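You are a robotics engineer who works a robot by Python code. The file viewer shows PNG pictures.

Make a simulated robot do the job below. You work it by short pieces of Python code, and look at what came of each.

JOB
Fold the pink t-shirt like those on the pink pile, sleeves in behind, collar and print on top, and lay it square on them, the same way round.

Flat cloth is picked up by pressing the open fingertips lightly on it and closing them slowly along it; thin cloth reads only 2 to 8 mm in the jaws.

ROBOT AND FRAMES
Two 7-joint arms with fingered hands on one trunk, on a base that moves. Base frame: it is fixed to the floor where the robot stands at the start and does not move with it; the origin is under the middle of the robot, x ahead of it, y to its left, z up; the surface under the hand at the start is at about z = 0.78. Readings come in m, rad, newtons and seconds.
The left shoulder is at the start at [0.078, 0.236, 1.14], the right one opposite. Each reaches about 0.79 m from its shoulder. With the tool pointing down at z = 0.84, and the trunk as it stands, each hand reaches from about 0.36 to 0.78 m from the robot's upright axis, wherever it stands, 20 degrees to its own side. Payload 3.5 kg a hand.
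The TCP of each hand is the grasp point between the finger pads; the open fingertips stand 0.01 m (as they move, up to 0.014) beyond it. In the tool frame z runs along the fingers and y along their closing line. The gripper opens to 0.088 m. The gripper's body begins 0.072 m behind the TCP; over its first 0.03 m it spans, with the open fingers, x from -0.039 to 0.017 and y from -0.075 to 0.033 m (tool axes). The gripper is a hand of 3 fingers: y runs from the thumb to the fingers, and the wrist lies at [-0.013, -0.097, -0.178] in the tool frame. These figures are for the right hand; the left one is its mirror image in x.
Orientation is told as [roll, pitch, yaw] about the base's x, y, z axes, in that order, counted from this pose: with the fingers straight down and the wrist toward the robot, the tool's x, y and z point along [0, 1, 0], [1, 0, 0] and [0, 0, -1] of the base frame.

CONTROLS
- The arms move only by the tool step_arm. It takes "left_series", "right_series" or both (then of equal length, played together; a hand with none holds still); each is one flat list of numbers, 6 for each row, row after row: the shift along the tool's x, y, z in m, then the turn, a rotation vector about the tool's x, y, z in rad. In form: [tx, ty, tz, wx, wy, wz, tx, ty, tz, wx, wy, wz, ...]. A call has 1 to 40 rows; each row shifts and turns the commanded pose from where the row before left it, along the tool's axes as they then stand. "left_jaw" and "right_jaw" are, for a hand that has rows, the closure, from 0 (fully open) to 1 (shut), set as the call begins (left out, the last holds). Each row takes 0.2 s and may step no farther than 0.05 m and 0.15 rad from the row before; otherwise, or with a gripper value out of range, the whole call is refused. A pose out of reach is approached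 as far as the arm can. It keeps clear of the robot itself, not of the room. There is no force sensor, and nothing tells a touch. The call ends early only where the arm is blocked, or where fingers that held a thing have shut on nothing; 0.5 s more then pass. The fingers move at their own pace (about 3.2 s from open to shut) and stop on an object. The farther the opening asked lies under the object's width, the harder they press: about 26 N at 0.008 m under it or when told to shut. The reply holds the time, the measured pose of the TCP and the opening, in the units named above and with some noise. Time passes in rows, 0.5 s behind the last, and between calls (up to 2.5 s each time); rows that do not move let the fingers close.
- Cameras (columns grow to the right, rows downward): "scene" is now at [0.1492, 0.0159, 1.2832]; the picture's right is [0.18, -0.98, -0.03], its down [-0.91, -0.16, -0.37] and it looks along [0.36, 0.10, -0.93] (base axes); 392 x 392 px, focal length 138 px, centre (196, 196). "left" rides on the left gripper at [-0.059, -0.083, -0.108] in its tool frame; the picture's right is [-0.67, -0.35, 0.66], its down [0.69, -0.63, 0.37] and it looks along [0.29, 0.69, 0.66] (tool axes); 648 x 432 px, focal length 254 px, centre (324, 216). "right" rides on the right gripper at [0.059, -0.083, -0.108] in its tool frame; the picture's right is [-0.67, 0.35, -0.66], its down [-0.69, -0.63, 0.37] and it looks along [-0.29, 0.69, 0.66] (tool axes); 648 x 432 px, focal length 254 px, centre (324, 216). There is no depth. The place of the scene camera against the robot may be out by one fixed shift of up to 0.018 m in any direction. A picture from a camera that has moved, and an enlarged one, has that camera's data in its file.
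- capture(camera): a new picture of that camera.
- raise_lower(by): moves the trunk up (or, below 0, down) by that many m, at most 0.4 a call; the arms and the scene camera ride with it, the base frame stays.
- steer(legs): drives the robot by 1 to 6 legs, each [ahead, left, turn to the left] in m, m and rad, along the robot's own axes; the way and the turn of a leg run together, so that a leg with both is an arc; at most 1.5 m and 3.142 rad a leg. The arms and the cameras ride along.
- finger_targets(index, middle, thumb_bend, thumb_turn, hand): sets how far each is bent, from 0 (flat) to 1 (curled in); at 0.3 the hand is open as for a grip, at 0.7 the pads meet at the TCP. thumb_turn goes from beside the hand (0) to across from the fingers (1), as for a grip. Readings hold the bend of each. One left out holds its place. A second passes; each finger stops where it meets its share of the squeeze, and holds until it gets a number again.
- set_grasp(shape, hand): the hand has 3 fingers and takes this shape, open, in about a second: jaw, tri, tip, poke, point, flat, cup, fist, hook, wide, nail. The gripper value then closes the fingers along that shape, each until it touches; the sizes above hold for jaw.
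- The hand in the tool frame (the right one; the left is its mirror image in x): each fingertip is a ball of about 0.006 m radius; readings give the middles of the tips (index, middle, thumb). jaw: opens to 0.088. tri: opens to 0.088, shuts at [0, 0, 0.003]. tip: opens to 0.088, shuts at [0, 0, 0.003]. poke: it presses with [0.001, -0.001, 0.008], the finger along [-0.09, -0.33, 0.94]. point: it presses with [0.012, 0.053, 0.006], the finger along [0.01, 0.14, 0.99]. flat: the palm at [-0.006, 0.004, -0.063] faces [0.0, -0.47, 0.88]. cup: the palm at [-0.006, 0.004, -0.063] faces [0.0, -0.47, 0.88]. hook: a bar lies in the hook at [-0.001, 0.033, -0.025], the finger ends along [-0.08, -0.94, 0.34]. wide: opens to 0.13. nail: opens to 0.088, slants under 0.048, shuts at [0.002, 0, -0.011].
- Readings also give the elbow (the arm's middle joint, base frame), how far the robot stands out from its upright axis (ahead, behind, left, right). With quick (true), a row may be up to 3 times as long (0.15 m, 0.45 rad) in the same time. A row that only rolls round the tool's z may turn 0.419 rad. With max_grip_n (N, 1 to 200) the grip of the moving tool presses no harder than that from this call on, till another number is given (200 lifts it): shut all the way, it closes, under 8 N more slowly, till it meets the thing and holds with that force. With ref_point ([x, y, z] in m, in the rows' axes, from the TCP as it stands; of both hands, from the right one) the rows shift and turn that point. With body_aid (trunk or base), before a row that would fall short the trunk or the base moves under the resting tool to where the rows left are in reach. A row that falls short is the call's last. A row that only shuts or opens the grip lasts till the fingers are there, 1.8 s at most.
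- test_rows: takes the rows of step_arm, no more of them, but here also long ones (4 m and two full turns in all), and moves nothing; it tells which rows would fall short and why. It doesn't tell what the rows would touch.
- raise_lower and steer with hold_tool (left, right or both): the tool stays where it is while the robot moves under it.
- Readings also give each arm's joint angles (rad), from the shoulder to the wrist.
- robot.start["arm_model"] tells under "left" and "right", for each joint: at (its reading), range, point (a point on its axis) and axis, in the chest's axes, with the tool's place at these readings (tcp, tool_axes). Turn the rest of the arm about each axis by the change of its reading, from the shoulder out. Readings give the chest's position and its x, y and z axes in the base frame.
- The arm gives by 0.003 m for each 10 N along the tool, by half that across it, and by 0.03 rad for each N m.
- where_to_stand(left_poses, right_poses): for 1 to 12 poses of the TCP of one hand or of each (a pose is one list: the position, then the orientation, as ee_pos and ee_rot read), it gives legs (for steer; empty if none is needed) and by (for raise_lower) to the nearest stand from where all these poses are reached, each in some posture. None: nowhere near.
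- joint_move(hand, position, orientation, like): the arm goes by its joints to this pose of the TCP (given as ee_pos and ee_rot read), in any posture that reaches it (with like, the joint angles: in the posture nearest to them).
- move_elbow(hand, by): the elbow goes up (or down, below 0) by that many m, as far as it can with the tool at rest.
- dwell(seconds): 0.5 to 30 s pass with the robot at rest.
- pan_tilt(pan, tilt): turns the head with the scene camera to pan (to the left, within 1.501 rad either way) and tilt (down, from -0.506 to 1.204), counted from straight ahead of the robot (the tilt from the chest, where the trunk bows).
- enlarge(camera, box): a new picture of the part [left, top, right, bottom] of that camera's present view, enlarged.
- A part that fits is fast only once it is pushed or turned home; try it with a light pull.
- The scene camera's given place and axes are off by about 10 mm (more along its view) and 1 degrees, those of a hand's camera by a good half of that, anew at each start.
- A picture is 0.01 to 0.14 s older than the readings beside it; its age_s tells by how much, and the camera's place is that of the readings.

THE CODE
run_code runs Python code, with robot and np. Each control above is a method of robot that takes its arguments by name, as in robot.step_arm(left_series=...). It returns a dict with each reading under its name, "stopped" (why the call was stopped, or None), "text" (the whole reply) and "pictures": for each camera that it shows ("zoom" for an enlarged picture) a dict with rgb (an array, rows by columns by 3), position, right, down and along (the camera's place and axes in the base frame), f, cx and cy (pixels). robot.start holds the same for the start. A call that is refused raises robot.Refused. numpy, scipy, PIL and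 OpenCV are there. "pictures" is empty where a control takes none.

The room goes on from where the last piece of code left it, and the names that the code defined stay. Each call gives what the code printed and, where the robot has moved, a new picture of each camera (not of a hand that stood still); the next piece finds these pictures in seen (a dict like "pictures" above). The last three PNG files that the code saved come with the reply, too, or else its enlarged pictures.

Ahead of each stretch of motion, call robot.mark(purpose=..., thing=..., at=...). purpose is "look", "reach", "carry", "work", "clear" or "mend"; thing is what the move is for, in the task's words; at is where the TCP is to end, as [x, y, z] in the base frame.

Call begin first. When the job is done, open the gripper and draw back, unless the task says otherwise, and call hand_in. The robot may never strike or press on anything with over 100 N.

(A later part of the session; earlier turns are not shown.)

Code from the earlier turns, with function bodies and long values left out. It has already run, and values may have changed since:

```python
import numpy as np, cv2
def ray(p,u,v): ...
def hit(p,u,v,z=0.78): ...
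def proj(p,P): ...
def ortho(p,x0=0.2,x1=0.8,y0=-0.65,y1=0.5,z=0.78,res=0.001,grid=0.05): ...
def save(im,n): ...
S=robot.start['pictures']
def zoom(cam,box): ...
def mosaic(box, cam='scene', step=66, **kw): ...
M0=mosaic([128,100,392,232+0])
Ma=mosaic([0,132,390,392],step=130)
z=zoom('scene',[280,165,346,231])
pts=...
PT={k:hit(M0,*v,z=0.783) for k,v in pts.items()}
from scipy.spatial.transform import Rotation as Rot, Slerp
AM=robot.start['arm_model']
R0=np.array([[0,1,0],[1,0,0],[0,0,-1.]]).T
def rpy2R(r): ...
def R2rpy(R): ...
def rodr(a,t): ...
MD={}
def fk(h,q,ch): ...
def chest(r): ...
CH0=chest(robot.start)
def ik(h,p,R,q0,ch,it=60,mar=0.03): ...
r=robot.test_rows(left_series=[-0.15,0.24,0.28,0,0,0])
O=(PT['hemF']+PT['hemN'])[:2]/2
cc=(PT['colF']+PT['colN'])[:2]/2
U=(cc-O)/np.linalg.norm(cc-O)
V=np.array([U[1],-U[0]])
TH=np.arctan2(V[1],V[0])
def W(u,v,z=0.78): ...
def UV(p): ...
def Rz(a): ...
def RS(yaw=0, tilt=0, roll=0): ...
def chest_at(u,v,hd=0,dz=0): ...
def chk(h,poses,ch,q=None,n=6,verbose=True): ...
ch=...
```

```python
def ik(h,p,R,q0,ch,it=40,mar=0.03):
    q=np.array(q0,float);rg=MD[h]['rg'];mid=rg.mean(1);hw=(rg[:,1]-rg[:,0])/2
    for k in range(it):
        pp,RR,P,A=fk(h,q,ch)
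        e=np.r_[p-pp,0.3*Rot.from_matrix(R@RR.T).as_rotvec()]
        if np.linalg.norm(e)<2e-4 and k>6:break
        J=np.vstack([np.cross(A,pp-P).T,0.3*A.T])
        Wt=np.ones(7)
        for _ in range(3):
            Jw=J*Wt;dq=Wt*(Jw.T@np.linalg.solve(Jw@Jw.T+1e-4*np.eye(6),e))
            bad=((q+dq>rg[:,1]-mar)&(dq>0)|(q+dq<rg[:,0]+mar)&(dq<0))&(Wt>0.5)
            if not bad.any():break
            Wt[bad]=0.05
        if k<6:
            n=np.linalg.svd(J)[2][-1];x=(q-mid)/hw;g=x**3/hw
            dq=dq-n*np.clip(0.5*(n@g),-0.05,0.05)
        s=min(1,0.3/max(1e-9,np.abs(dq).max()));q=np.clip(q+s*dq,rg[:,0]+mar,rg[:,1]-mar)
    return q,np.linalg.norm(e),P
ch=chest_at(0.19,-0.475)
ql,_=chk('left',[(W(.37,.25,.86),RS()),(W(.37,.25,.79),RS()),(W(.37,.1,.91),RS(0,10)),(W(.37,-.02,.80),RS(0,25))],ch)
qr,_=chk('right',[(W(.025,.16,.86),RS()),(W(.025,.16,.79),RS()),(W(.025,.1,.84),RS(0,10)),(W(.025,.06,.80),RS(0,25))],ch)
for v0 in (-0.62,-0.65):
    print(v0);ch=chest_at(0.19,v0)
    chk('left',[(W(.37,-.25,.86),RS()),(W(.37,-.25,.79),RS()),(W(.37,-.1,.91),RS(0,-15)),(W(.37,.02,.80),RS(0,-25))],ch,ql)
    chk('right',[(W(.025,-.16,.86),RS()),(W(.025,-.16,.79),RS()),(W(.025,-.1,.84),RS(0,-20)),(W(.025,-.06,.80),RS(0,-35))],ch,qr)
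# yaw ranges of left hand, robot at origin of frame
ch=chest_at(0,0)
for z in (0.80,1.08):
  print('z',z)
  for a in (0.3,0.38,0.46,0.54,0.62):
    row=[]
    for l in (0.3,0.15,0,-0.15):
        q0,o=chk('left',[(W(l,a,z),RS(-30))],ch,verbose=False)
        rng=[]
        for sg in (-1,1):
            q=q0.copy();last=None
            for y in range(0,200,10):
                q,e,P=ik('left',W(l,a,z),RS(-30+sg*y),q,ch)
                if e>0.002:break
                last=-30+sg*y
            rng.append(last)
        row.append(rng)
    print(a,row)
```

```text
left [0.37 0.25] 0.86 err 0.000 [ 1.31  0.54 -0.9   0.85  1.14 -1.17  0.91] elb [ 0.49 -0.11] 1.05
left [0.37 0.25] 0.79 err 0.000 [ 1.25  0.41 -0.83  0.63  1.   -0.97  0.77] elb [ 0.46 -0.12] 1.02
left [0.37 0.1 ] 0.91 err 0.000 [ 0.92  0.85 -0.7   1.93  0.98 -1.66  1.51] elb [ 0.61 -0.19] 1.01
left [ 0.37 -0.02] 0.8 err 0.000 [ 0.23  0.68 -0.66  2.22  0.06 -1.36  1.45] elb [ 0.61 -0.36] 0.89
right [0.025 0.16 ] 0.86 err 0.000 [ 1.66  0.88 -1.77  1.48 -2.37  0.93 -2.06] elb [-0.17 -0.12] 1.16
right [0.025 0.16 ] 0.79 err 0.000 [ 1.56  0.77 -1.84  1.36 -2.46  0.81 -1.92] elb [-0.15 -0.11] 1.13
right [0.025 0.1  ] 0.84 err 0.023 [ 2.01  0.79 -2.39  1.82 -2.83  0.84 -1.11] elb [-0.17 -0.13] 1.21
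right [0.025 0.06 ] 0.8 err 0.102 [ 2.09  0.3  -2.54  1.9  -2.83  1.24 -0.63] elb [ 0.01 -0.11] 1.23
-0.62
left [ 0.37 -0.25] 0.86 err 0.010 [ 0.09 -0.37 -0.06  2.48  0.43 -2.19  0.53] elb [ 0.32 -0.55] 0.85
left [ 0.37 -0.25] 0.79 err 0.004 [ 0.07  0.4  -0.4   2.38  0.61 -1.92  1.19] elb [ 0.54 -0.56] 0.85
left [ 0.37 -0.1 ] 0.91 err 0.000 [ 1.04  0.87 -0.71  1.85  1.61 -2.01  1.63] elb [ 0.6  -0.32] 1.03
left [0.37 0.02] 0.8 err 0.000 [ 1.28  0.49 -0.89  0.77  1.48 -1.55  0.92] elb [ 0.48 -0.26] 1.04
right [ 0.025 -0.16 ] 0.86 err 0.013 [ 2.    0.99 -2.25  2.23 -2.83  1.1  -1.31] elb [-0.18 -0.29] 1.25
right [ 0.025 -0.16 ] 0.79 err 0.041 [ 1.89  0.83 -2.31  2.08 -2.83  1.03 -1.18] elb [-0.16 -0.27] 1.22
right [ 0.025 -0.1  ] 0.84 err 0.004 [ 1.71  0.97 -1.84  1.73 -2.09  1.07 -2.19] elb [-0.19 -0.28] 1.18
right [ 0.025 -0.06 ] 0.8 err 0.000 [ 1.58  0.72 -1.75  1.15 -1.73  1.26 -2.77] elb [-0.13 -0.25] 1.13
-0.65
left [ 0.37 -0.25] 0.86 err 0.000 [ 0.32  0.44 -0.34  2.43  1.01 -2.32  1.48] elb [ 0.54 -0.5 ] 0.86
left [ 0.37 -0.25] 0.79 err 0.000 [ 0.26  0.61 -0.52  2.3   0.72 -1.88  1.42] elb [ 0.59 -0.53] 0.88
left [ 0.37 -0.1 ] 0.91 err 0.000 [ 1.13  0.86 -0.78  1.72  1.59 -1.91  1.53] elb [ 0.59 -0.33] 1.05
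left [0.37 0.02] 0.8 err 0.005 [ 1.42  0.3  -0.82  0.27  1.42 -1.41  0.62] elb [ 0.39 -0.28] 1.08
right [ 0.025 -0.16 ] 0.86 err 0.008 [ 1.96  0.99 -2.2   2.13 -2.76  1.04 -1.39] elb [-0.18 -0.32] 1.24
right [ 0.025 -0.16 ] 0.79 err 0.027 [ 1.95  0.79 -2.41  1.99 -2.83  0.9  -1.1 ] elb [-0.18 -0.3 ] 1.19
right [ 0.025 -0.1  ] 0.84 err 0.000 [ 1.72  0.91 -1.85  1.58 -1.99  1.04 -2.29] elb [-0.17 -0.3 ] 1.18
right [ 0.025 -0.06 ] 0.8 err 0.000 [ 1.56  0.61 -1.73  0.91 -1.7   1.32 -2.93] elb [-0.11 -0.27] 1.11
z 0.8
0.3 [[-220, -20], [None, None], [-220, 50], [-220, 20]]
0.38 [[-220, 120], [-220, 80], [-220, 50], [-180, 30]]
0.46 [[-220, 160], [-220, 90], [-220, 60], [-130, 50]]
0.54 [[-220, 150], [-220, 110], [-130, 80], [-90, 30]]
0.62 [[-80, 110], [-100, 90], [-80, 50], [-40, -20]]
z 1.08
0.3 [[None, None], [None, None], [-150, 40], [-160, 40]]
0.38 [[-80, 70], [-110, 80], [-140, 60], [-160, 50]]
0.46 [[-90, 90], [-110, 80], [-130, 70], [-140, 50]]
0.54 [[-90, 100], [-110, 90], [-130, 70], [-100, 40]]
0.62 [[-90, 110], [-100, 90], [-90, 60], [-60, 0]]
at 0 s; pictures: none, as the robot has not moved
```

```python
ch=chest_at(0,0)
for name,qs in (('now',MD['right']['at']),('mirror',MD['left']['at'])):
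 for z in (0.80,1.08):
  print(name,'z',z)
  for a in (0.38,0.46,0.54,0.62):
    row=[]
    for l in (0.3,0.15,0,-0.15):
        q0,o=chk('right',[(W(-l,a,z),RS(20))],ch,q=qs.copy(),verbose=False)
        rng=[]
        for sg in (-1,1):
            q=q0.copy();last=None
            for y in range(0,200,10):
                q,e,P=ik('right',W(-l,a,z),RS(20+sg*y),q,ch)
                if e>0.002:break
                last=20+sg*y
            rng.append(last)
        row.append(rng)
    print(a,row)
print(fk('right',MD['left']['at'],CH0)[:2])
print(robot.where_to_stand(left_poses=[list(W(.37,.25,.79))+[0,0,TH],list(W(.37,-.25,.79))+[0,0,TH]],right_poses=[list(W(.025,.16,.79))+[0,0,TH],list(W(.025,-.16,.79))+[0,0,TH]]))
```

```text
now z 0.8
0.38 [[20, 60], [None, None], [None, None], [-70, 180]]
0.46 [[10, 110], [None, None], [-170, 210], [-50, 70]]
0.54 [[-170, 30], [-170, 200], [-100, 60], [-30, 50]]
0.62 [[-110, 20], [-90, 30], [-50, 40], [10, 30]]
now z 1.08
0.38 [[-170, 20], [-170, 40], [-170, 60], [-100, 70]]
0.46 [[-170, 20], [-170, 40], [-170, 50], [-70, 60]]
0.54 [[None, None], [-170, 30], [-100, 40], [-40, 40]]
0.62 [[None, None], [-100, 20], [-60, 30], [0, 30]]
mirror z 0.8
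0.38 [[-120, 210], [-80, 210], [-50, 210], [-30, 190]]
0.46 [[-170, 210], [-90, 210], [-60, 210], [-50, 140]]
0.54 [[-150, 210], [-110, 210], [-80, 130], [-30, 100]]
0.62 [[-110, 80], [-90, 100], [-50, 90], [10, 40]]
mirror z 1.08
0.38 [[-70, 80], [-80, 110], [-60, 140], [-50, 160]]
0.46 [[-90, 90], [-90, 110], [-70, 130], [-50, 150]]
0.54 [[-100, 90], [-90, 110], [-70, 130], [-40, 110]]
0.62 [[-110, 90], [-90, 100], [-60, 90], [0, 60]]
(array([ 0.51697926, -0.22955212,  1.07235976]), array([[ 4.70707058e-04,  9.99987121e-01,  2.06540462e-03],
       [ 9.99999806e-01, -4.55733095e-04,  4.35875050e-04],
       [ 4.35540710e-04,  2.06519965e-03, -9.99987143e-01]]))
{'stopped': None, 'text': 'legs: None\nby: None', 'legs': None, 'by': None, 'pictures': {}}
at 0 s; pictures: scene
```

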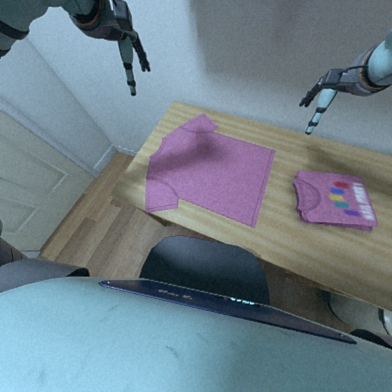

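```python
LAST=robot.start;CMD={}
def meas(h,r=None):
    r=r or LAST;return np.array(r[h+'_ee_pos']),rpy2R(r[h+'_ee_rot'])
def upd(r,reset=True,show=True):
    global LAST;LAST=r
    if reset:
        for h in ('left','right'):CMD[h]=meas(h)
    if r.get('stopped'):print('STOPPED',r['stopped'])
    if show:rep()
def rep():
    r=LAST
    for h in ('left','right'):
        p,R=meas(h);c=CMD[h][0]
        print(h,'uv',UV(p).round(4),'z',p[2].round(4),'m-c',((p-c)*1000).round(1),'rpy',np.degrees(R2rpy(Rz(-TH)@R)).round(1),'gap',r[h+'_finger_gap'],'q',np.round(r[h+'_joint angles'],2),'\n    tips',r[h+'_fingertips'],r[h+'_bend'])
    b=r['robot x, y, heading'];print('t',r['t'],'robot',UV(b).round(3),round(np.degrees(b[2]-TH),1),'chest',r['chest position'])
def rows_of(h,poses):
    p,R=CMD[h];out=[]
    for pn,Rn in poses:
        out+=list(R.T@(pn-p))+list(Rot.from_matrix(R.T@Rn).as_rotvec());p,R=pn,Rn
    return [float(x) for x in out]
def go(left=None,right=None,lj=None,rj=None,show=True,**kw):
    a={}
    if left is not None:a['left_series']=rows_of('left',left)
    if right is not None:a['right_series']=rows_of('right',right)
    if lj is not None:a['left_jaw']=lj
    if rj is not None:a['right_jaw']=rj
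    r=robot.step_arm(**a,**kw)
    if left is not None:CMD['left']=left[-1]
    if right is not None:CMD['right']=right[-1]
    upd(r,reset=bool(r.get('stopped')),show=show)
    if r.get('stopped') or 'short' in r['text']:print(r['text'])
    return r
def test(left=None,right=None):
    a={}
    if left is not None:a['left_series']=rows_of('left',left)
    if right is not None:a['right_series']=rows_of('right',right)
    print(robot.test_rows(**a)['text'])
from scipy.interpolate import PchipInterpolator
def path(h,wps,n,ease=True,start=None):
    # smooth path through waypoints (p,R) from the commanded pose, n rows
    pts=[start or CMD[h]]+list(wps)
    P=np.array([a for a,b in pts]);Rs=Rot.from_matrix([b for a,b in pts])
    d=np.maximum(np.linalg.norm(np.diff(P,axis=0),axis=1),(Rs[:-1].inv()*Rs[1:]).magnitude()/3)+1e-6
    s=np.r_[0,np.cumsum(d)]/d.sum();s[-1]=1
    f=PchipInterpolator(s,P);sl=Slerp(s,Rs)
    t=np.linspace(0,1,n+1)[1:]
    if ease:t=0.5*t+0.5*(0.5-0.5*np.cos(np.pi*t))
    t=np.clip(t,0,1)
    return [(f(x),sl(x).as_matrix()) for x in t]
def leg_to(u,v,hd=0):
    b=LAST['robot x, y, heading'];D=W(u,v)[:2]-np.array(b[:2]);th=TH+np.radians(hd)-b[2]
    d=(Rz(-b[2]-th/2)@np.r_[D,0])[:2]/np.sinc(th/2/np.pi)
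    return [float(d[0]),float(d[1]),float(th)]
for px in [(420,440),(455,352),(500,318),(540,312),(720,343),(770,378),(805,430),(813,522)]:print(px,hit(Ma,*px,0.25).round(3))
lg=leg_to(0.15,-0.475);print(lg)
robot.mark(purpose='reach',thing='far sleeve and far hem corner of the pink t-shirt',at=list(W(.37,.255,.79)))
upd(robot.steer(legs=[lg]))
print(LAST['text'])
```

```text
(420, 440) [-0.086  0.384  0.25 ]
(455, 352) [0.101 0.363 0.25 ]
(500, 318) [0.195 0.278 0.25 ]
(540, 312) [0.226 0.186 0.25 ]
(720, 343) [ 0.234 -0.242  0.25 ]
(770, 378) [ 0.18  -0.357  0.25 ]
(805, 430) [ 0.09  -0.433  0.25 ]
(813, 522) [-0.072 -0.448  0.25 ]
[0.0058420437397751655, 0.054548274831935195, -0.22506288393003848]
left uv [0.38   0.0478] z 1.0702 m-c [0. 0. 0.] rpy [ 0.1  0.1 -0.2] gap 0.0877 q [ 1.3   1.24 -0.67  2.03  1.8  -1.92  1.61] 
    tips [[-0.0048, 0.0496, 0.0028], [0.0088, 0.049, 0.0034], [-0.0009, -0.0499, 0.0012]] [0.3, 0.3, 0.3, 0.97]
right uv [-0.0427  0.0437] z 1.0189 m-c [0. 0. 0.] rpy [ 0.1  0.1 -0.2] gap 0.0877 q [ 1.69  1.31 -1.34  2.1  -2.4   1.49 -2.3 ] 
    tips [[0.0048, 0.0486, 0.0022], [-0.0096, 0.0507, 0.0034], [-0.0002, -0.0496, 0.0016]] [0.3, 0.3, 0.3, 0.97]
t 1.4 robot [ 0.157 -0.473] -0.2 chest [0.0315, 0.0472, 1.1344]
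t: 1.4
left_ee_pos: [0.5699, 0.1588, 1.0702]
left_ee_rot: [0.002, 0.002, -0.227]
left_finger_gap: 0.0877
left_shape: jaw
left_bend: [0.3, 0.3, 0.3, 0.97]
left_fingertips: [[-0.0048, 0.0496, 0.0028], [0.0088, 0.049, 0.0034], [-0.0009, -0.0499, 0.0012]]
left_joint angles: [1.299, 1.243, -0.67, 2.028, 1.798, -1.918, 1.614]
left_elbow: [0.382, 0.448, 1.151]
right_ee_pos: [0.472, -0.2524, 1.0189]
right_ee_rot: [0.002, 0.002, -0.227]
right_finger_gap: 0.0877
right_shape: jaw
right_bend: [0.3, 0.3, 0.3, 0.97]
right_fingertips: [[0.0048, 0.0486, 0.0022], [-0.0096, 0.0507, 0.0034], [-0.0002, -0.0496, 0.0016]]
right_joint angles: [1.693, 1.311, -1.339, 2.1, -2.402, 1.489, -2.299]
right_elbow: [0.177, -0.451, 1.217]
trunk travel left (down, up): [-0.212, 0.242]
robot x, y, heading: [0.0124, 0.0575, -0.227]
stands out: [0.58, 0.26, 0.54, 0.52]
chest position: [0.0315, 0.0472, 1.1344]
chest axes: [[0.9622, -0.2213, -0.1586], [0.2244, 0.9745, 0.0017], [0.1542, -0.0372, 0.9873]]
head pan, tilt: [0.187, 1.033]
at 1 s; pictures: scene, right, left
```

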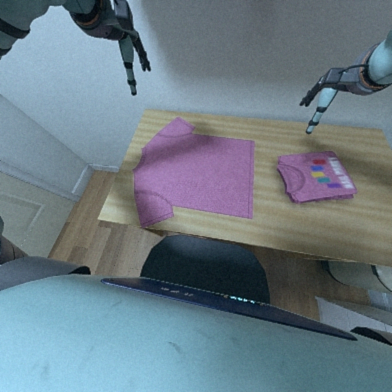

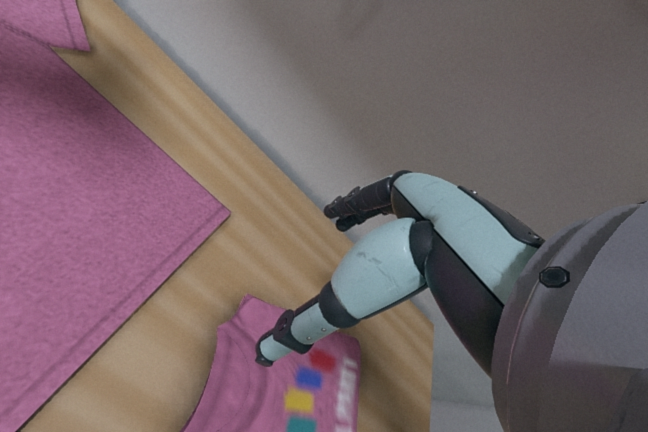

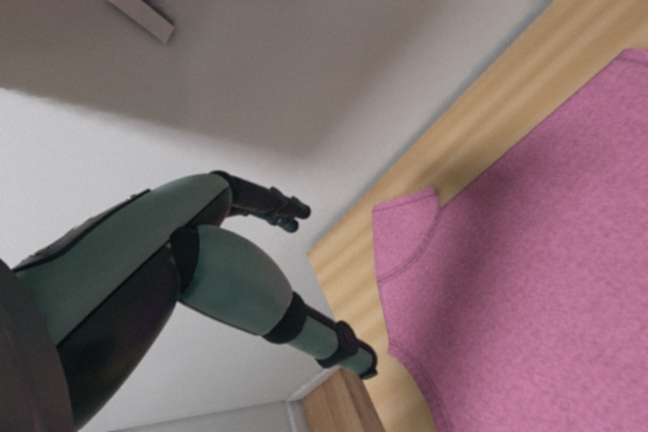

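```python
def ortho2(p,u0=-0.45,u1=0.6,v0=-0.32,v1=0.36,z=0.78,res=0.0008,grid=0.05):
    us=np.arange(u1,u0,-res);vs=np.arange(v1,v0,-res)
    Vv,Uu=np.meshgrid(vs,us,indexing='ij')
    P=np.stack([O[0]+Uu*U[0]+Vv*V[0],O[1]+Uu*U[1]+Vv*V[1],np.full_like(Uu,z)],-1)
    uv=proj(p,P).astype(np.float32);uv[((P-p['position'])@p['along'])<0.01]=-100
    im=cv2.remap(np.ascontiguousarray(p['rgb']),uv[...,0]-0.5,uv[...,1]-0.5,cv2.INTER_CUBIC)
    if grid:
        o=im.copy();gv=np.arange(np.ceil(v0/grid)*grid,v1,grid);gu=np.arange(np.ceil(u0/grid)*grid,u1,grid)
        for x in gv:r=int(round((v1-x)/res));cv2.line(o,(0,r),(im.shape[1],r),(255,255,255),1)
        for y in gu:c=int(round((u1-y)/res));cv2.line(o,(c,0),(c,im.shape[0]),(255,255,255),1)
        im=cv2.addWeighted(im,0.75,o,0.25,0)
        for x in gv:cv2.putText(im,'%.2f'%x,(0,int(round((v1-x)/res))),0,0.4,(255,255,0),1)
        for y in gu:cv2.putText(im,'%.2f'%y,(int(round((u1-y)/res))-15,12),0,0.4,(255,255,0),1)
    return im
S1=dict(seen)
M1=mosaic([110,105,374,237])
save(M1['rgb'],'a.png');save(ortho2(M1),'b.png')
save(cv2.resize(S1['right']['rgb'],None,fx=2,fy=2,interpolation=cv2.INTER_CUBIC),'c.png')
ch=chest(LAST);qa=np.array(LAST['right_joint angles'])
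qb,_=chk('right',[(W(0.02,0.10,0.95),RS())],ch,q=MD['left']['at'].copy())
for s in np.linspace(0,1,11):
    p,R,P,A=fk('right',qa+(qb-qa)*s,ch);print(UV(p).round(3),p[2].round(3))
```

```text
right [0.02 0.1 ] 0.95 err 0.000 [ 1.39  0.92 -1.1   1.81  1.38 -1.64  1.69] elb [-0.24 -0.14] 1.11
[-0.043  0.04 ] 1.021
[0.039 0.015] 1.022
[ 0.108 -0.002] 1.058
[0.151 0.005] 1.113
[0.161 0.039] 1.164
[0.144 0.09 ] 1.187
[0.112 0.139] 1.173
[0.077 0.17 ] 1.127
[0.048 0.172] 1.063
[0.03  0.146] 1.0
[0.02 0.1 ] 0.95
at 1 s; pictures: a.png, b.png, c.png
```

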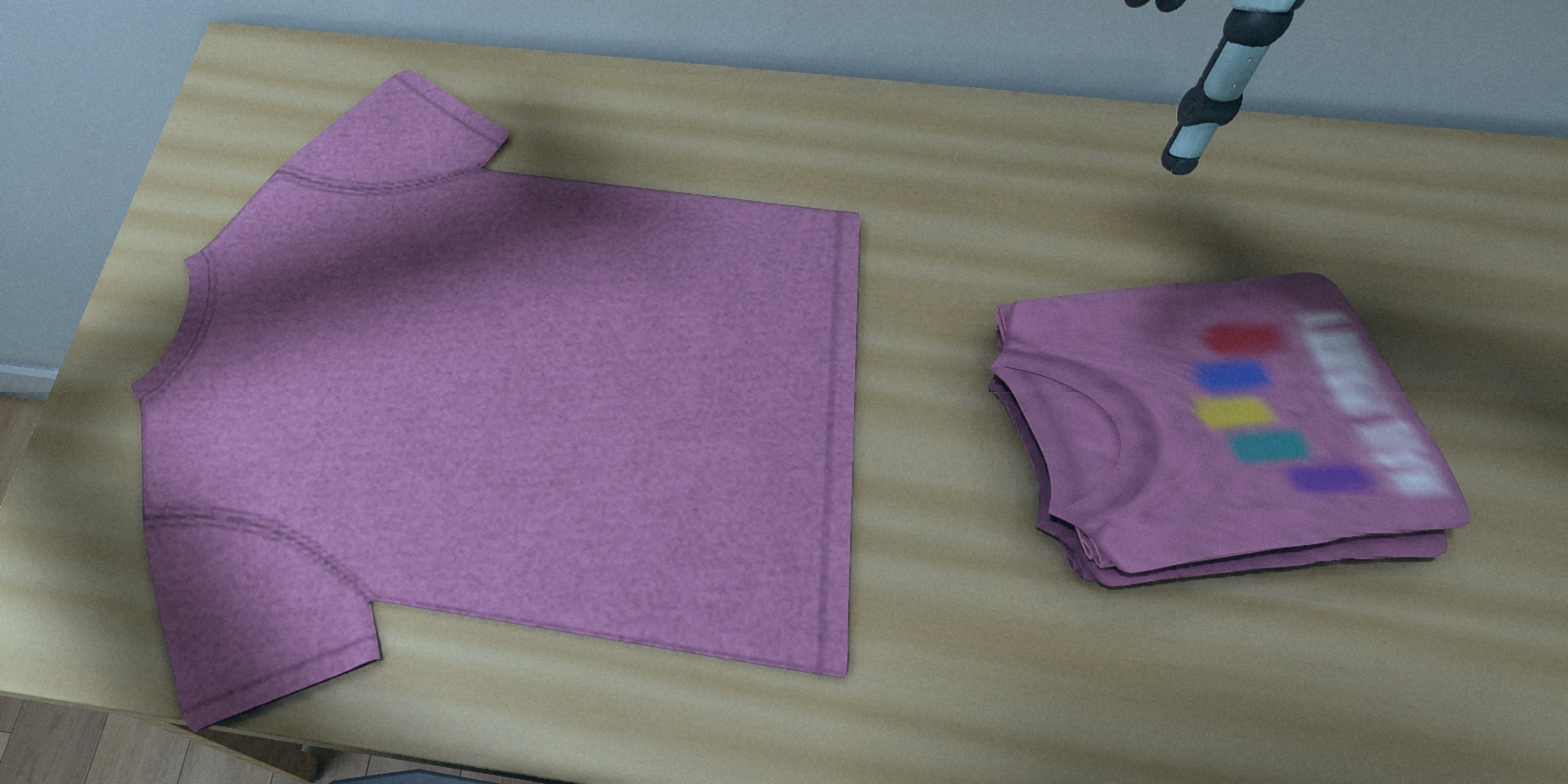

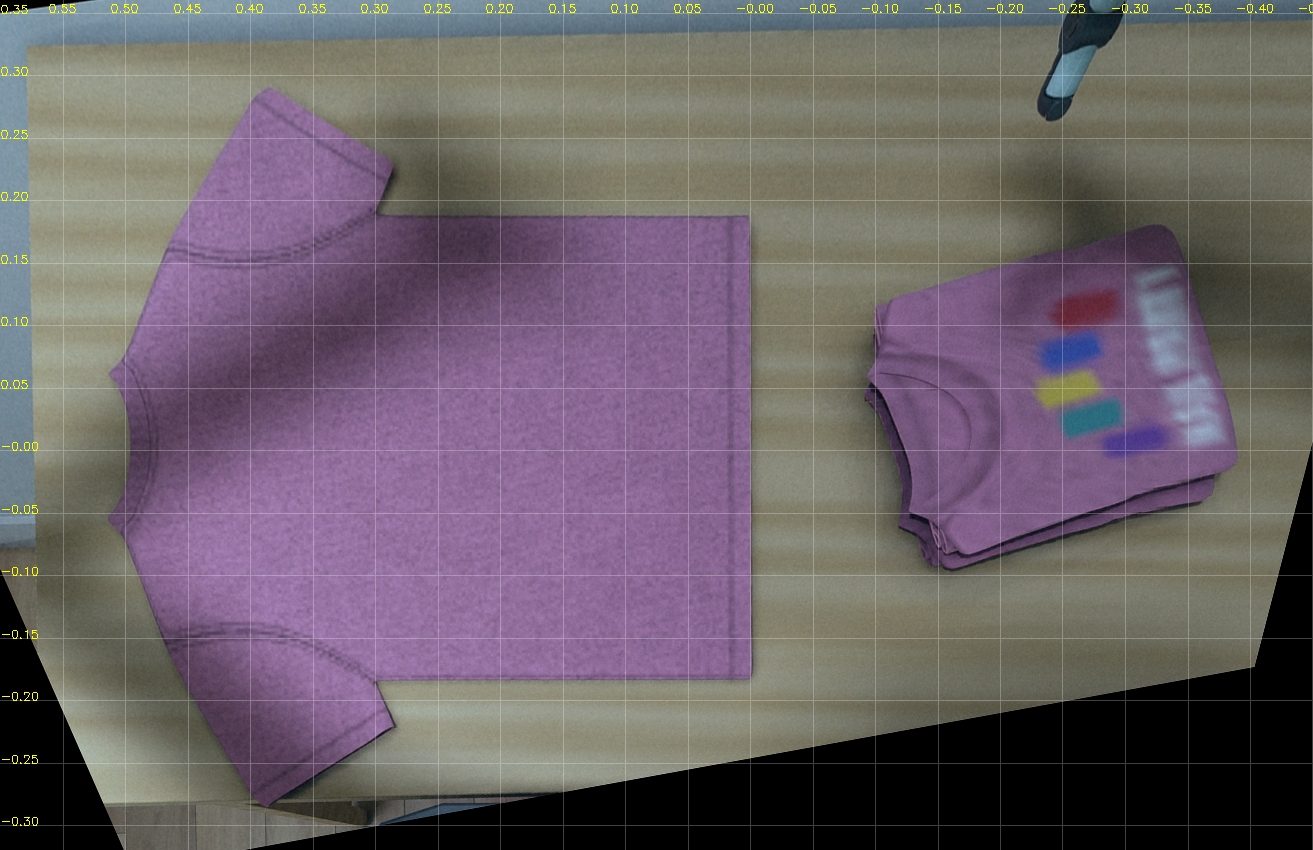

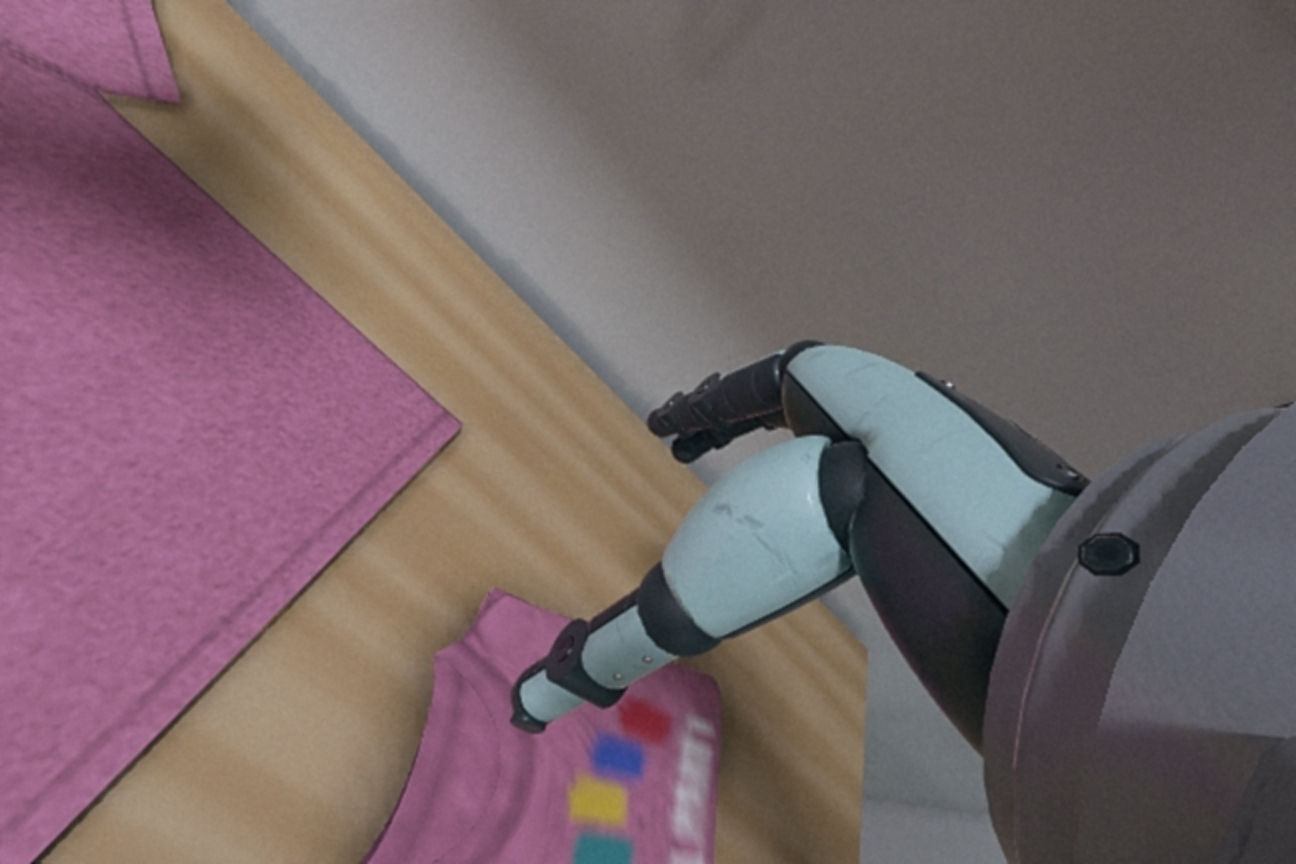

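```python
robot.mark(purpose='reach',thing='far hem corner of the pink t-shirt',at=list(W(.022,.162,.79)))
tp=W(0.02,0.11,0.94)
upd(robot.joint_move(hand='right',position=[float(x) for x in tp],orientation=[0,0,float(TH)],like=[float(x) for x in qb]))
robot.mark(purpose='reach',thing='far sleeve and far hem corner of the pink t-shirt',at=list(W(.378,.258,.79)))
L=path('left',[(W(.378,.20,.92),RS()),(W(.378,.255,.825),RS())],10)
R_=path('right',[(W(.022,.162,.825),RS())],10)
test(L,R_)
```

```text
Traceback (most recent call last):
  File "code12", line 4, in <module>
    upd(robot.joint_move(hand='right',position=[float(x) for x in tp],orientation=[0,0,float(TH)],like=[float(x) for x in qb]))
        ~~~~~~~~~~~~~~~~^^^^^^^^^^^^^^^^^^^^^^^^^^^^^^^^^^^^^^^^^^^^^^^^^^^^^^^^^^^^^^^^^^^^^^^^^^^^^^^^^^^^^^^^^^^^^^^^^^^^^^
Refused: it found no way there; nothing moved
at 1 s; pictures: scene
```

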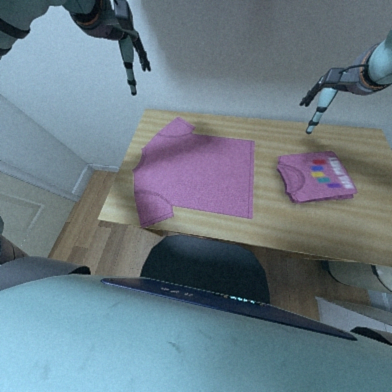

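```python
def dev(qa,qb,ch,h='right'):
    ps=np.array([fk(h,qa+(qb-qa)*s,ch)[0] for s in np.linspace(0,1,13)])
    a,b=ps[0],ps[-1];t=np.clip((ps-a)@(b-a)/((b-a)@(b-a)),0,1)
    return np.linalg.norm(ps-(a+t[:,None]*(b-a)),axis=1).max(),max(UV(p)[1] for p in ps),ps[:,2].min()
print(dev(qa,qb,ch))
res=[]
for u in (0.02,0.08):
  for v in (0.12,0.18):
    for z in (0.88,0.94,1.0):
      for tilt in (0,20,40):
        for yaw in (0,25):
            q,o=chk('right',[(W(u,v,z),RS(yaw,tilt))],ch,q=qb.copy(),n=3,verbose=False)
            if o[0]<0.002:res.append((dev(qa,q,ch),(u,v,z,tilt,yaw),q))
res.sort(key=lambda a:a[0][0])
for r in res[:25]:print(np.round(r[0],3),r[1],r[2].round(2))
```

```text
(np.float64(0.2540423704392665), np.float64(0.17430841169874495), np.float64(0.9500000000015227))
[0.188 0.185 0.88 ] (0.02, 0.18, 0.88, 40, 25) [ 0.96  0.8  -1.    1.65  0.07 -0.81  1.29]
[0.19  0.129 0.88 ] (0.02, 0.12, 0.88, 40, 25) [ 0.88  0.89 -1.02  1.91  0.05 -0.99  1.4 ]
[0.196 0.186 0.88 ] (0.08, 0.18, 0.88, 40, 25) [ 1.04  0.67 -1.07  1.6   0.07 -0.93  1.36]
[0.2  0.13 0.88] (0.08, 0.12, 0.88, 40, 25) [ 0.97  0.74 -1.1   1.85  0.08 -1.13  1.45]
[0.202 0.184 0.94 ] (0.02, 0.18, 0.94, 40, 25) [ 1.05  0.88 -0.97  1.75  0.28 -0.91  1.23]
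[0.205 0.128 0.94 ] (0.02, 0.12, 0.94, 40, 25) [ 0.98  0.97 -0.98  2.01  0.27 -1.09  1.35]
[0.208 0.154 0.88 ] (0.02, 0.12, 0.88, 20, 25) [ 1.04  0.92 -1.01  1.84  0.71 -1.07  1.15]
[0.208 0.185 0.94 ] (0.08, 0.18, 0.94, 40, 25) [ 1.13  0.73 -1.04  1.7   0.27 -1.03  1.3 ]
[0.209 0.128 1.   ] (0.08, 0.12, 1.0, 40, 25) [ 1.18  0.85 -1.01  2.02  0.48 -1.33  1.39]
[0.211 0.129 0.94 ] (0.08, 0.12, 0.94, 40, 25) [ 1.07  0.8  -1.06  1.95  0.28 -1.24  1.41]
[0.211 0.189 0.88 ] (0.02, 0.18, 0.88, 40, 0) [ 0.93  0.69 -0.97  1.65  0.03 -1.2   1.78]
[0.213 0.134 0.88 ] (0.02, 0.12, 0.88, 40, 0) [ 0.84  0.76 -0.99  1.9   0.05 -1.39  1.85]
[0.214 0.209 0.88 ] (0.02, 0.18, 0.88, 20, 25) [ 1.12  0.82 -1.01  1.56  0.78 -0.92  0.96]
[0.214 0.185 1.   ] (0.08, 0.18, 1.0, 40, 25) [ 1.23  0.78 -1.    1.76  0.46 -1.12  1.25]
[0.215 0.184 1.   ] (0.02, 0.18, 1.0, 40, 25) [ 1.15  0.93 -0.94  1.82  0.47 -0.99  1.17]
[0.216 0.128 1.   ] (0.02, 0.12, 1.0, 40, 25) [ 1.09  1.03 -0.94  2.07  0.47 -1.17  1.31]
[0.219 0.19  0.88 ] (0.08, 0.18, 0.88, 40, 0) [ 1.02  0.54 -1.04  1.57  0.04 -1.31  1.83]
[0.222 0.136 0.88 ] (0.08, 0.12, 0.88, 40, 0) [ 0.93  0.6  -1.06  1.81  0.07 -1.51  1.89]
[0.224 0.155 0.88 ] (0.08, 0.12, 0.88, 20, 25) [ 1.11  0.76 -1.06  1.79  0.69 -1.19  1.25]
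[0.225 0.21  0.88 ] (0.08, 0.18, 0.88, 20, 25) [ 1.19  0.67 -1.05  1.5   0.73 -1.02  1.06]
[0.226 0.155 1.   ] (0.08, 0.12, 1.0, 20, 25) [ 1.35  0.86 -1.    1.88  1.04 -1.37  1.26]
[0.226 0.187 0.94 ] (0.02, 0.18, 0.94, 40, 0) [ 1.03  0.75 -0.94  1.76  0.22 -1.31  1.74]
[0.226 0.154 0.94 ] (0.02, 0.12, 0.94, 20, 25) [ 1.15  0.98 -0.98  1.91  0.89 -1.17  1.15]
[0.226 0.157 0.88 ] (0.02, 0.12, 0.88, 20, 0) [ 1.03  0.81 -1.01  1.86  0.65 -1.48  1.73]
[0.227 0.131 1.   ] (0.08, 0.12, 1.0, 40, 0) [ 1.16  0.7  -0.99  1.99  0.47 -1.75  1.88]
at 1 s; pictures: none, as the robot has not moved
```

```python
res=[]
Bs=[]
for tilt,yaw in ((0,0),(15,10)):
    q,o=chk('right',[(W(0.022,0.16,0.87),RS(yaw,tilt))],ch,q=qb.copy(),n=3,verbose=False);Bs.append(((tilt,yaw),q))
for v,z in ((0.12,0.93),(0.15,0.90)):
  for tilt in (0,15,30):
    for yaw in (0,15,30,45):
        q,o=chk('right',[(W(0,v,z),RS(yaw,tilt))],ch,q=qa.copy(),n=8,verbose=False)
        for nm,q2 in Bs:print(v,z,tilt,yaw,round(o[0],3),q.round(2),nm,np.round(dev(q,q2,ch),3))
```

```text
0.12 0.93 0 0 0.0 [ 1.81  0.99 -1.75  1.73 -2.37  1.11 -2.05] (0, 0) [0.23  0.241 0.87 ]
0.12 0.93 0 0 0.0 [ 1.81  0.99 -1.75  1.73 -2.37  1.11 -2.05] (15, 10) [0.212 0.206 0.87 ]
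0.12 0.93 0 15 0.0 [ 1.76  1.04 -1.71  1.71 -2.22  0.91 -2.33] (0, 0) [0.225 0.245 0.87 ]
0.12 0.93 0 15 0.0 [ 1.76  1.04 -1.71  1.71 -2.22  0.91 -2.33] (15, 10) [0.204 0.213 0.87 ]
0.12 0.93 0 30 0.0 [ 1.74  1.07 -1.69  1.66 -1.95  0.75 -2.74] (0, 0) [0.221 0.253 0.87 ]
0.12 0.93 0 30 0.0 [ 1.74  1.07 -1.69  1.66 -1.95  0.75 -2.74] (15, 10) [0.197 0.219 0.87 ]
0.12 0.93 0 45 0.058 [ 2.07  1.03 -2.2   1.64 -1.44  0.34 -2.97] (0, 0) [0.212 0.253 0.87 ]
0.12 0.93 0 45 0.058 [ 2.07  1.03 -2.2   1.64 -1.44  0.34 -2.97] (15, 10) [0.19 0.22 0.87]
0.12 0.93 15 0 0.0 [ 1.88  0.99 -1.93  1.9  -2.83  1.11 -1.6 ] (0, 0) [0.228 0.231 0.87 ]
0.12 0.93 15 0 0.0 [ 1.88  0.99 -1.93  1.9  -2.83  1.11 -1.6 ] (15, 10) [0.216 0.197 0.87 ]
0.12 0.93 15 15 0.0 [ 1.62  1.1  -1.61  1.9  -2.79  1.   -2.03] (0, 0) [0.218 0.239 0.87 ]
0.12 0.93 15 15 0.0 [ 1.62  1.1  -1.61  1.9  -2.79  1.   -2.03] (15, 10) [0.201 0.203 0.87 ]
0.12 0.93 15 30 0.0 [ 1.61  1.13 -1.61  1.85 -2.58  0.74 -2.31] (0, 0) [0.217 0.244 0.87 ]
0.12 0.93 15 30 0.0 [ 1.61  1.13 -1.61  1.85 -2.58  0.74 -2.31] (15, 10) [0.196 0.211 0.87 ]
0.12 0.93 15 45 0.0 [ 1.73  1.14 -1.76  1.78 -2.21  0.47 -2.67] (0, 0) [0.217 0.25  0.87 ]
0.12 0.93 15 45 0.0 [ 1.73  1.14 -1.76  1.78 -2.21  0.47 -2.67] (15, 10) [0.193 0.217 0.87 ]
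0.12 0.93 30 0 0.062 [ 2.31  0.55 -2.54  1.91 -2.83  1.07 -0.81] (0, 0) [0.272 0.209 0.865]
0.12 0.93 30 0 0.062 [ 2.31  0.55 -2.54  1.91 -2.83  1.07 -0.81] (15, 10) [0.277 0.178 0.853]
0.12 0.93 30 15 0.076 [ 1.4   1.13 -1.33  1.92 -2.83  1.07 -2.16] (0, 0) [0.216 0.24  0.87 ]
0.12 0.93 30 15 0.076 [ 1.4   1.13 -1.33  1.92 -2.83  1.07 -2.16] (15, 10) [0.199 0.204 0.87 ]
0.12 0.93 30 30 0.037 [ 1.05  1.07 -0.95  1.92 -2.83  0.9  -2.64] (0, 0) [0.204 0.241 0.87 ]
0.12 0.93 30 30 0.037 [ 1.05  1.07 -0.95  1.92 -2.83  0.9  -2.64] (15, 10) [0.188 0.208 0.87 ]
0.12 0.93 30 45 0.0 [ 1.28  1.16 -1.28  1.91 -2.83  0.66 -2.58] (0, 0) [0.206 0.244 0.87 ]
0.12 0.93 30 45 0.0 [ 1.28  1.16 -1.28  1.91 -2.83  0.66 -2.58] (15, 10) [0.185 0.211 0.87 ]
0.15 0.9 0 0 0.0 [ 1.76  0.9  -1.78  1.56 -2.33  1.   -2.07] (0, 0) [0.229 0.248 0.87 ]
0.15 0.9 0 0 0.0 [ 1.76  0.9  -1.78  1.56 -2.33  1.   -2.07] (15, 10) [0.211 0.214 0.87 ]
0.15 0.9 0 15 0.0 [ 1.72  0.94 -1.75  1.54 -2.16  0.81 -2.37] (0, 0) [0.224 0.256 0.87 ]
0.15 0.9 0 15 0.0 [ 1.72  0.94 -1.75  1.54 -2.16  0.81 -2.37] (15, 10) [0.203 0.22  0.87 ]
0.15 0.9 0 30 0.0 [ 1.69  0.97 -1.72  1.48 -1.85  0.67 -2.83] (0, 0) [0.218 0.262 0.87 ]
0.15 0.9 0 30 0.0 [ 1.69  0.97 -1.72  1.48 -1.85  0.67 -2.83] (15, 10) [0.194 0.229 0.87 ]
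0.15 0.9 0 45 0.044 [ 1.83  1.   -1.94  1.51 -1.64  0.45 -2.97] (0, 0) [0.212 0.261 0.87 ]
0.15 0.9 0 45 0.044 [ 1.83  1.   -1.94  1.51 -1.64  0.45 -2.97] (15, 10) [0.189 0.229 0.87 ]
0.15 0.9 15 0 0.0 [ 1.81  0.91 -1.94  1.74 -2.83  1.01 -1.57] (0, 0) [0.227 0.238 0.87 ]
0.15 0.9 15 0 0.0 [ 1.81  0.91 -1.94  1.74 -2.83  1.01 -1.57] (15, 10) [0.215 0.201 0.87 ]
0.15 0.9 15 15 0.0 [ 1.57  1.01 -1.62  1.73 -2.79  0.89 -2.02] (0, 0) [0.22  0.246 0.87 ]
0.15 0.9 15 15 0.0 [ 1.57  1.01 -1.62  1.73 -2.79  0.89 -2.02] (15, 10) [0.203 0.211 0.87 ]
0.15 0.9 15 30 0.0 [ 1.58  1.04 -1.64  1.68 -2.56  0.64 -2.3 ] (0, 0) [0.219 0.251 0.87 ]
0.15 0.9 15 30 0.0 [ 1.58  1.04 -1.64  1.68 -2.56  0.64 -2.3 ] (15, 10) [0.199 0.218 0.87 ]
0.15 0.9 15 45 0.0 [ 1.73  1.03 -1.86  1.6  -2.12  0.33 -2.67] (0, 0) [0.216 0.258 0.87 ]
0.15 0.9 15 45 0.0 [ 1.73  1.03 -1.86  1.6  -2.12  0.33 -2.67] (15, 10) [0.193 0.224 0.87 ]
0.15 0.9 30 0 0.063 [ 2.19  0.5  -2.54  1.74 -2.83  1.   -0.8 ] (0, 0) [0.264 0.213 0.838]
0.15 0.9 30 0 0.063 [ 2.19  0.5  -2.54  1.74 -2.83  1.   -0.8 ] (15, 10) [0.271 0.181 0.826]
0.15 0.9 30 15 0.076 [ 1.22  1.02 -1.18  1.75 -2.83  0.9  -2.26] (0, 0) [0.211 0.247 0.87 ]
0.15 0.9 30 15 0.076 [ 1.22  1.02 -1.18  1.75 -2.83  0.9  -2.26] (15, 10) [0.195 0.215 0.87 ]
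0.15 0.9 30 30 0.041 [ 1.    0.96 -0.92  1.75 -2.83  0.8  -2.71] (0, 0) [0.211 0.247 0.87 ]
0.15 0.9 30 30 0.041 [ 1.    0.96 -0.92  1.75 -2.83  0.8  -2.71] (15, 10) [0.197 0.217 0.87 ]
0.15 0.9 30 45 0.0 [ 1.27  1.07 -1.32  1.74 -2.83  0.56 -2.56] (0, 0) [0.212 0.249 0.87 ]
0.15 0.9 30 45 0.0 [ 1.27  1.07 -1.32  1.74 -2.83  0.56 -2.56] (15, 10) [0.192 0.219 0.87 ]
at 1 s; pictures: none, as the robot has not moved
```

```python
res=[]
for (u,v,z) in ((0.02,0.16,0.90),(0.02,0.16,0.93),(0.0,0.14,0.9)):
      for tilt in (40,50,60):
        for yaw in (25,40):
            q,o=chk('right',[(W(u,v,z),RS(yaw,tilt))],ch,q=qb.copy(),n=5,verbose=False)
            if o[0]<0.002:res.append((dev(qa,q,ch),(u,v,z,tilt,yaw),q))
for r in res:print(np.round(r[0],3),r[1],r[2].round(2))
```

```text
[0.199 0.167 0.9  ] (0.02, 0.16, 0.9, 40, 25) [ 0.92  0.83 -0.93  1.78  0.15 -0.9   1.24]
[0.188 0.167 0.9  ] (0.02, 0.16, 0.9, 40, 40) [ 0.98  0.9  -0.98  1.75  0.29 -0.69  0.89]
[0.188 0.16  0.9  ] (0.02, 0.16, 0.9, 50, 25) [ 0.83  0.8  -0.92  1.76 -0.22 -0.84  1.38]
[0.177 0.16  0.9  ] (0.02, 0.16, 0.9, 50, 40) [ 0.88  0.87 -0.95  1.76 -0.11 -0.65  1.07]
[0.174 0.16  0.9  ] (0.02, 0.16, 0.9, 60, 25) [ 0.77  0.75 -0.92  1.71 -0.62 -0.82  1.6 ]
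[0.163 0.16  0.9  ] (0.02, 0.16, 0.9, 60, 40) [ 0.8   0.82 -0.93  1.72 -0.55 -0.62  1.3 ]
[0.206 0.166 0.93 ] (0.02, 0.16, 0.93, 40, 25) [ 0.97  0.87 -0.92  1.83  0.25 -0.95  1.22]
[0.195 0.166 0.93 ] (0.02, 0.16, 0.93, 40, 40) [ 1.03  0.94 -0.96  1.8   0.4  -0.74  0.86]
[0.195 0.16  0.93 ] (0.02, 0.16, 0.93, 50, 25) [ 0.88  0.84 -0.91  1.82 -0.11 -0.89  1.34]
[0.183 0.16  0.93 ] (0.02, 0.16, 0.93, 50, 40) [ 0.94  0.91 -0.94  1.81  0.01 -0.69  1.03]
[0.181 0.16  0.93 ] (0.02, 0.16, 0.93, 60, 25) [ 0.81  0.79 -0.91  1.78 -0.49 -0.85  1.53]
[0.17 0.16 0.93] (0.02, 0.16, 0.93, 60, 40) [ 0.85  0.87 -0.93  1.79 -0.41 -0.66  1.24]
[0.192 0.148 0.9  ] (0.0, 0.14, 0.9, 40, 25) [ 0.86  0.91 -0.91  1.87  0.14 -0.9   1.25]
[0.18  0.148 0.9  ] (0.0, 0.14, 0.9, 40, 40) [ 0.92  0.98 -0.95  1.84  0.28 -0.69  0.91]
[0.183 0.142 0.9  ] (0.0, 0.14, 0.9, 50, 25) [ 0.77  0.87 -0.89  1.85 -0.23 -0.85  1.39]
[0.171 0.141 0.9  ] (0.0, 0.14, 0.9, 50, 40) [ 0.82  0.94 -0.92  1.84 -0.13 -0.65  1.09]
[0.172 0.14  0.9  ] (0.0, 0.14, 0.9, 60, 25) [ 0.7   0.82 -0.89  1.8  -0.62 -0.82  1.6 ]
[0.16 0.14 0.9 ] (0.0, 0.14, 0.9, 60, 40) [ 0.74  0.89 -0.9   1.81 -0.57 -0.62  1.32]
at 1 s; pictures: none, as the robot has not moved
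```

```python
tp=W(0.0,0.14,0.915);tR=RS(40,50)
q,o=chk('right',[(tp,tR)],ch,q=qb.copy(),n=5);print(dev(qa,q,ch))
robot.mark(purpose='reach',thing='far hem corner of the pink t-shirt',at=list(W(.022,.162,.79)))
upd(robot.joint_move(hand='right',position=[float(x) for x in tp],orientation=[float(x) for x in R2rpy(tR)],like=[float(x) for x in q]))
L=path('left',[(W(.378,.20,.92),RS()),(W(.378,.255,.825),RS())],11)
R_=path('right',[(W(.022,.162,.825),RS())],11)
test(L,R_)
```

```text
right [-0.    0.14] 0.915 err 0.000 [ 0.85  0.97 -0.92  1.87 -0.07 -0.67  1.07] elb [-0.29 -0.22] 1.01
(np.float64(0.17453527634632068), np.float64(0.14027379097917594), np.float64(0.91499999352461))
left uv [0.3822 0.048 ] z 1.0696 m-c [0. 0. 0.] rpy [ 0.   0.1 -0.1] gap 0.0877 q [ 1.3   1.24 -0.67  2.03  1.8  -1.92  1.61] 
    tips [[-0.0048, 0.0496, 0.0028], [0.0088, 0.049, 0.0034], [-0.0009, -0.0499, 0.0012]] [0.3, 0.3, 0.3, 0.97]
right uv [0.0007 0.14  ] z 0.9153 m-c [0. 0. 0.] rpy [-37.3 -35.9  52.3] gap 0.0878 q [ 0.81  0.96 -0.87  1.89 -0.03 -0.68  1.  ] 
    tips [[0.0048, 0.0486, 0.0022], [-0.0096, 0.0507, 0.0034], [-0.0002, -0.0496, 0.0016]] [0.3, 0.3, 0.3, 0.97]
t 5.0 robot [ 0.157 -0.473] -0.1 chest [0.0321, 0.0491, 1.1346]
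every row is in reach
left fingertips at the last pose, as now bent (base frame): [[0.817, 0.094, 0.825], [0.821, 0.108, 0.824], [0.722, 0.121, 0.826]]
right fingertips at the last pose, as now bent (base frame): [[0.65, -0.222, 0.823], [0.648, -0.236, 0.822], [0.553, -0.205, 0.824]]
at 5 s; pictures: scene, right
```

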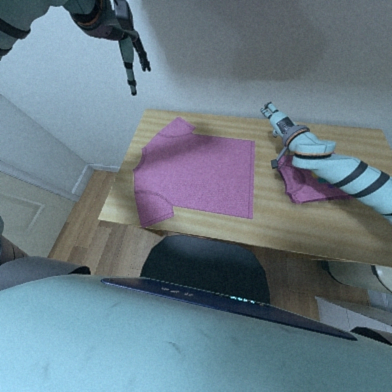

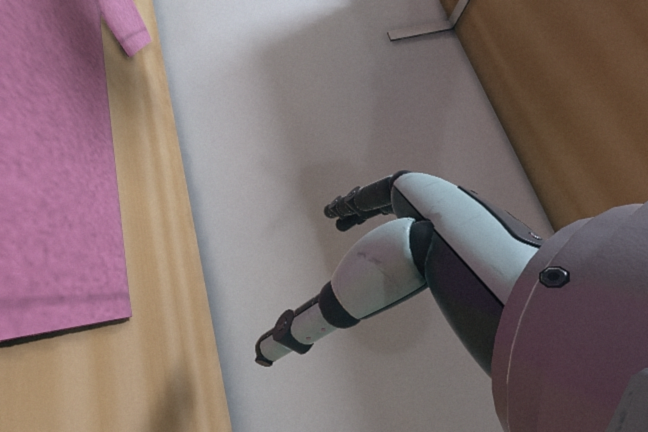

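```python
S2=dict(seen)
def hitv(p,px,py,v):
    d=ray(p,px,py);t=(v-UV(p['position'])[1])/(d[:2]@V);q=p['position']+t*d;return np.r_[UV(q),q[2]].round(3)
print('shelf',hitv(S2['right'],455,30,0.36),hitv(S2['right'],555,230,0.36),hitv(S2['right'],388,38,0.36),hitv(S1['left'],165,40,0.36))
robot.mark(purpose='reach',thing='far sleeve and far hem corner of the pink t-shirt',at=list(W(.378,.258,.79)))
go(L,R_,lj=0.58,rj=0.58)
```

```text
shelf [0.363 0.36  1.301] [-0.041  0.36   1.292] [0.375 0.36  1.167] [0.387 0.36  1.179]
left uv [0.3769 0.2547] z 0.8271 m-c [-0.6 -1.   2.1] rpy [ 0.   0.1 -0.1] gap 0.0367 q [ 1.23  0.56 -0.79  0.78  1.09 -1.08  0.75] 
    tips [[-0.0049, 0.0246, 0.0029], [0.0082, 0.0245, 0.0029], [0.0, -0.0256, 0.0022]] [0.53, 0.54, 0.53, 1.0]
right uv [0.0213 0.1625] z 0.8252 m-c [ 0.3 -0.8  0.2] rpy [-0.  -0.2  0.2] gap 0.0374 q [ 1.06  0.59 -0.82  1.4   0.95 -1.46  1.31] 
    tips [[0.0052, 0.0245, 0.0033], [-0.0088, 0.0231, 0.003], [-0.0003, -0.025, 0.0018]] [0.53, 0.54, 0.52, 1.0]
t 8.6 robot [ 0.157 -0.473] -0.1 chest [0.0332, 0.0489, 1.1346]
at 9 s; pictures: scene, right, left
```

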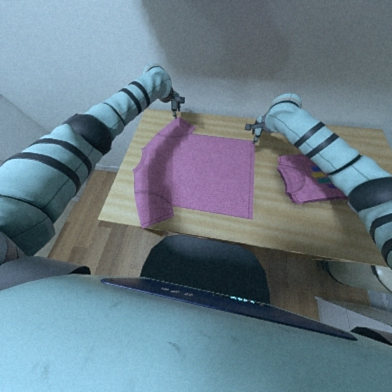

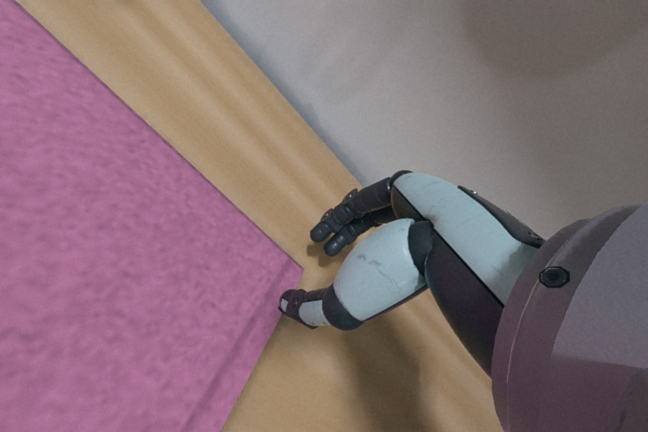

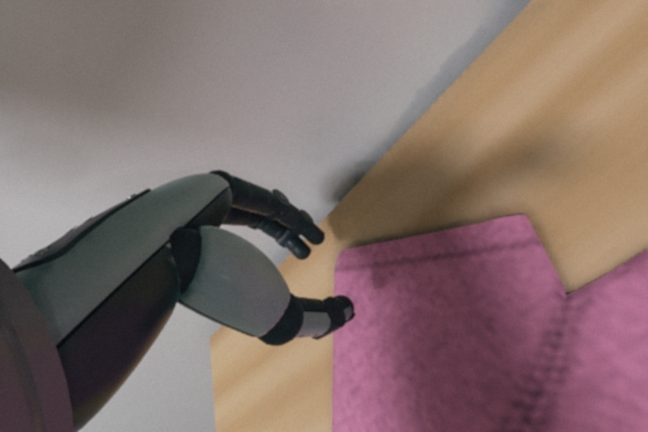

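```python
S3=dict(seen);R3=LAST
def crop(p,x,y,r=14,k=10):
    im=np.pad(p['rgb'],((r+1,r+1),(r+1,r+1),(0,0)));x0,y0=int(round(x)),int(round(y))
    c=im[y0+1:y0+2*r+1,x0+1:x0+2*r+1];c=cv2.resize(c,None,fx=k,fy=k,interpolation=cv2.INTER_CUBIC)
    cv2.drawMarker(c,(int((x-x0+r)*k),int((y-y0+r)*k)),(0,255,0),cv2.MARKER_CROSS,14,1);return c
def sheet(items,n=6):
    cs=[]
    for p,nm,x,y in items:
        c=crop(p,x,y,r=12).copy();cv2.putText(c,'%s %.1f %.1f'%(nm,x,y),(2,12),0,0.42,(255,255,0),1);cs.append(c)
    while len(cs)%n:cs.append(np.zeros_like(cs[0]))
    return np.vstack([np.hstack(cs[i:i+n]) for i in range(0,len(cs),n)])
OBS=[('right',S['right'],'hemF',261.5,269),('right',S['right'],'pitF',141,105),('right',S['right'],'cuffFlow',171,110),('right',S['right'],'cuffFtop',168,53),
('left',S['left'],'cuffFtop',408,148),('left',S['left'],'cuffFlow',478,133),('left',S['left'],'pitF',480,152),('left',S['left'],'colF',398,279),('left',S['left'],'colN',429,358),
('right',S1['right'],'hemF',230.5,213),('right',S1['right'],'pitF',51,46),('right',S1['right'],'cuffFlow',90,50),
('left',S1['left'],'cuffFtop',373,207),('left',S1['left'],'cuffFlow',435,187),('left',S1['left'],'pitF',440,207),('left',S1['left'],'hemF',627,48),('left',S1['left'],'colF',389,349),
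('right',S2['right'],'hemF',131,317),('right',S3['right'],'hemF',304,270),('left',S3['left'],'cuffFtop',339,251),('left',S3['left'],'cuffFlow',524,213),('left',S3['left'],'pitF',567,294)]
save(sheet([(p,n,x,y) for c,p,n,x,y in OBS]),'a.png')
its=[]
for h,Sx,r in (('right',S,robot.start),('left',S,robot.start),('right',S3,R3),('left',S3,R3)):
    p,R=meas(h,r)
    for t in r[h+'_fingertips']:
        x,y=proj(Sx[h],p+R@np.array(t));its.append((Sx[h],h,x,y))
save(sheet(its),'b.png')
```

```text
at 9 s; pictures: a.png, b.png
```

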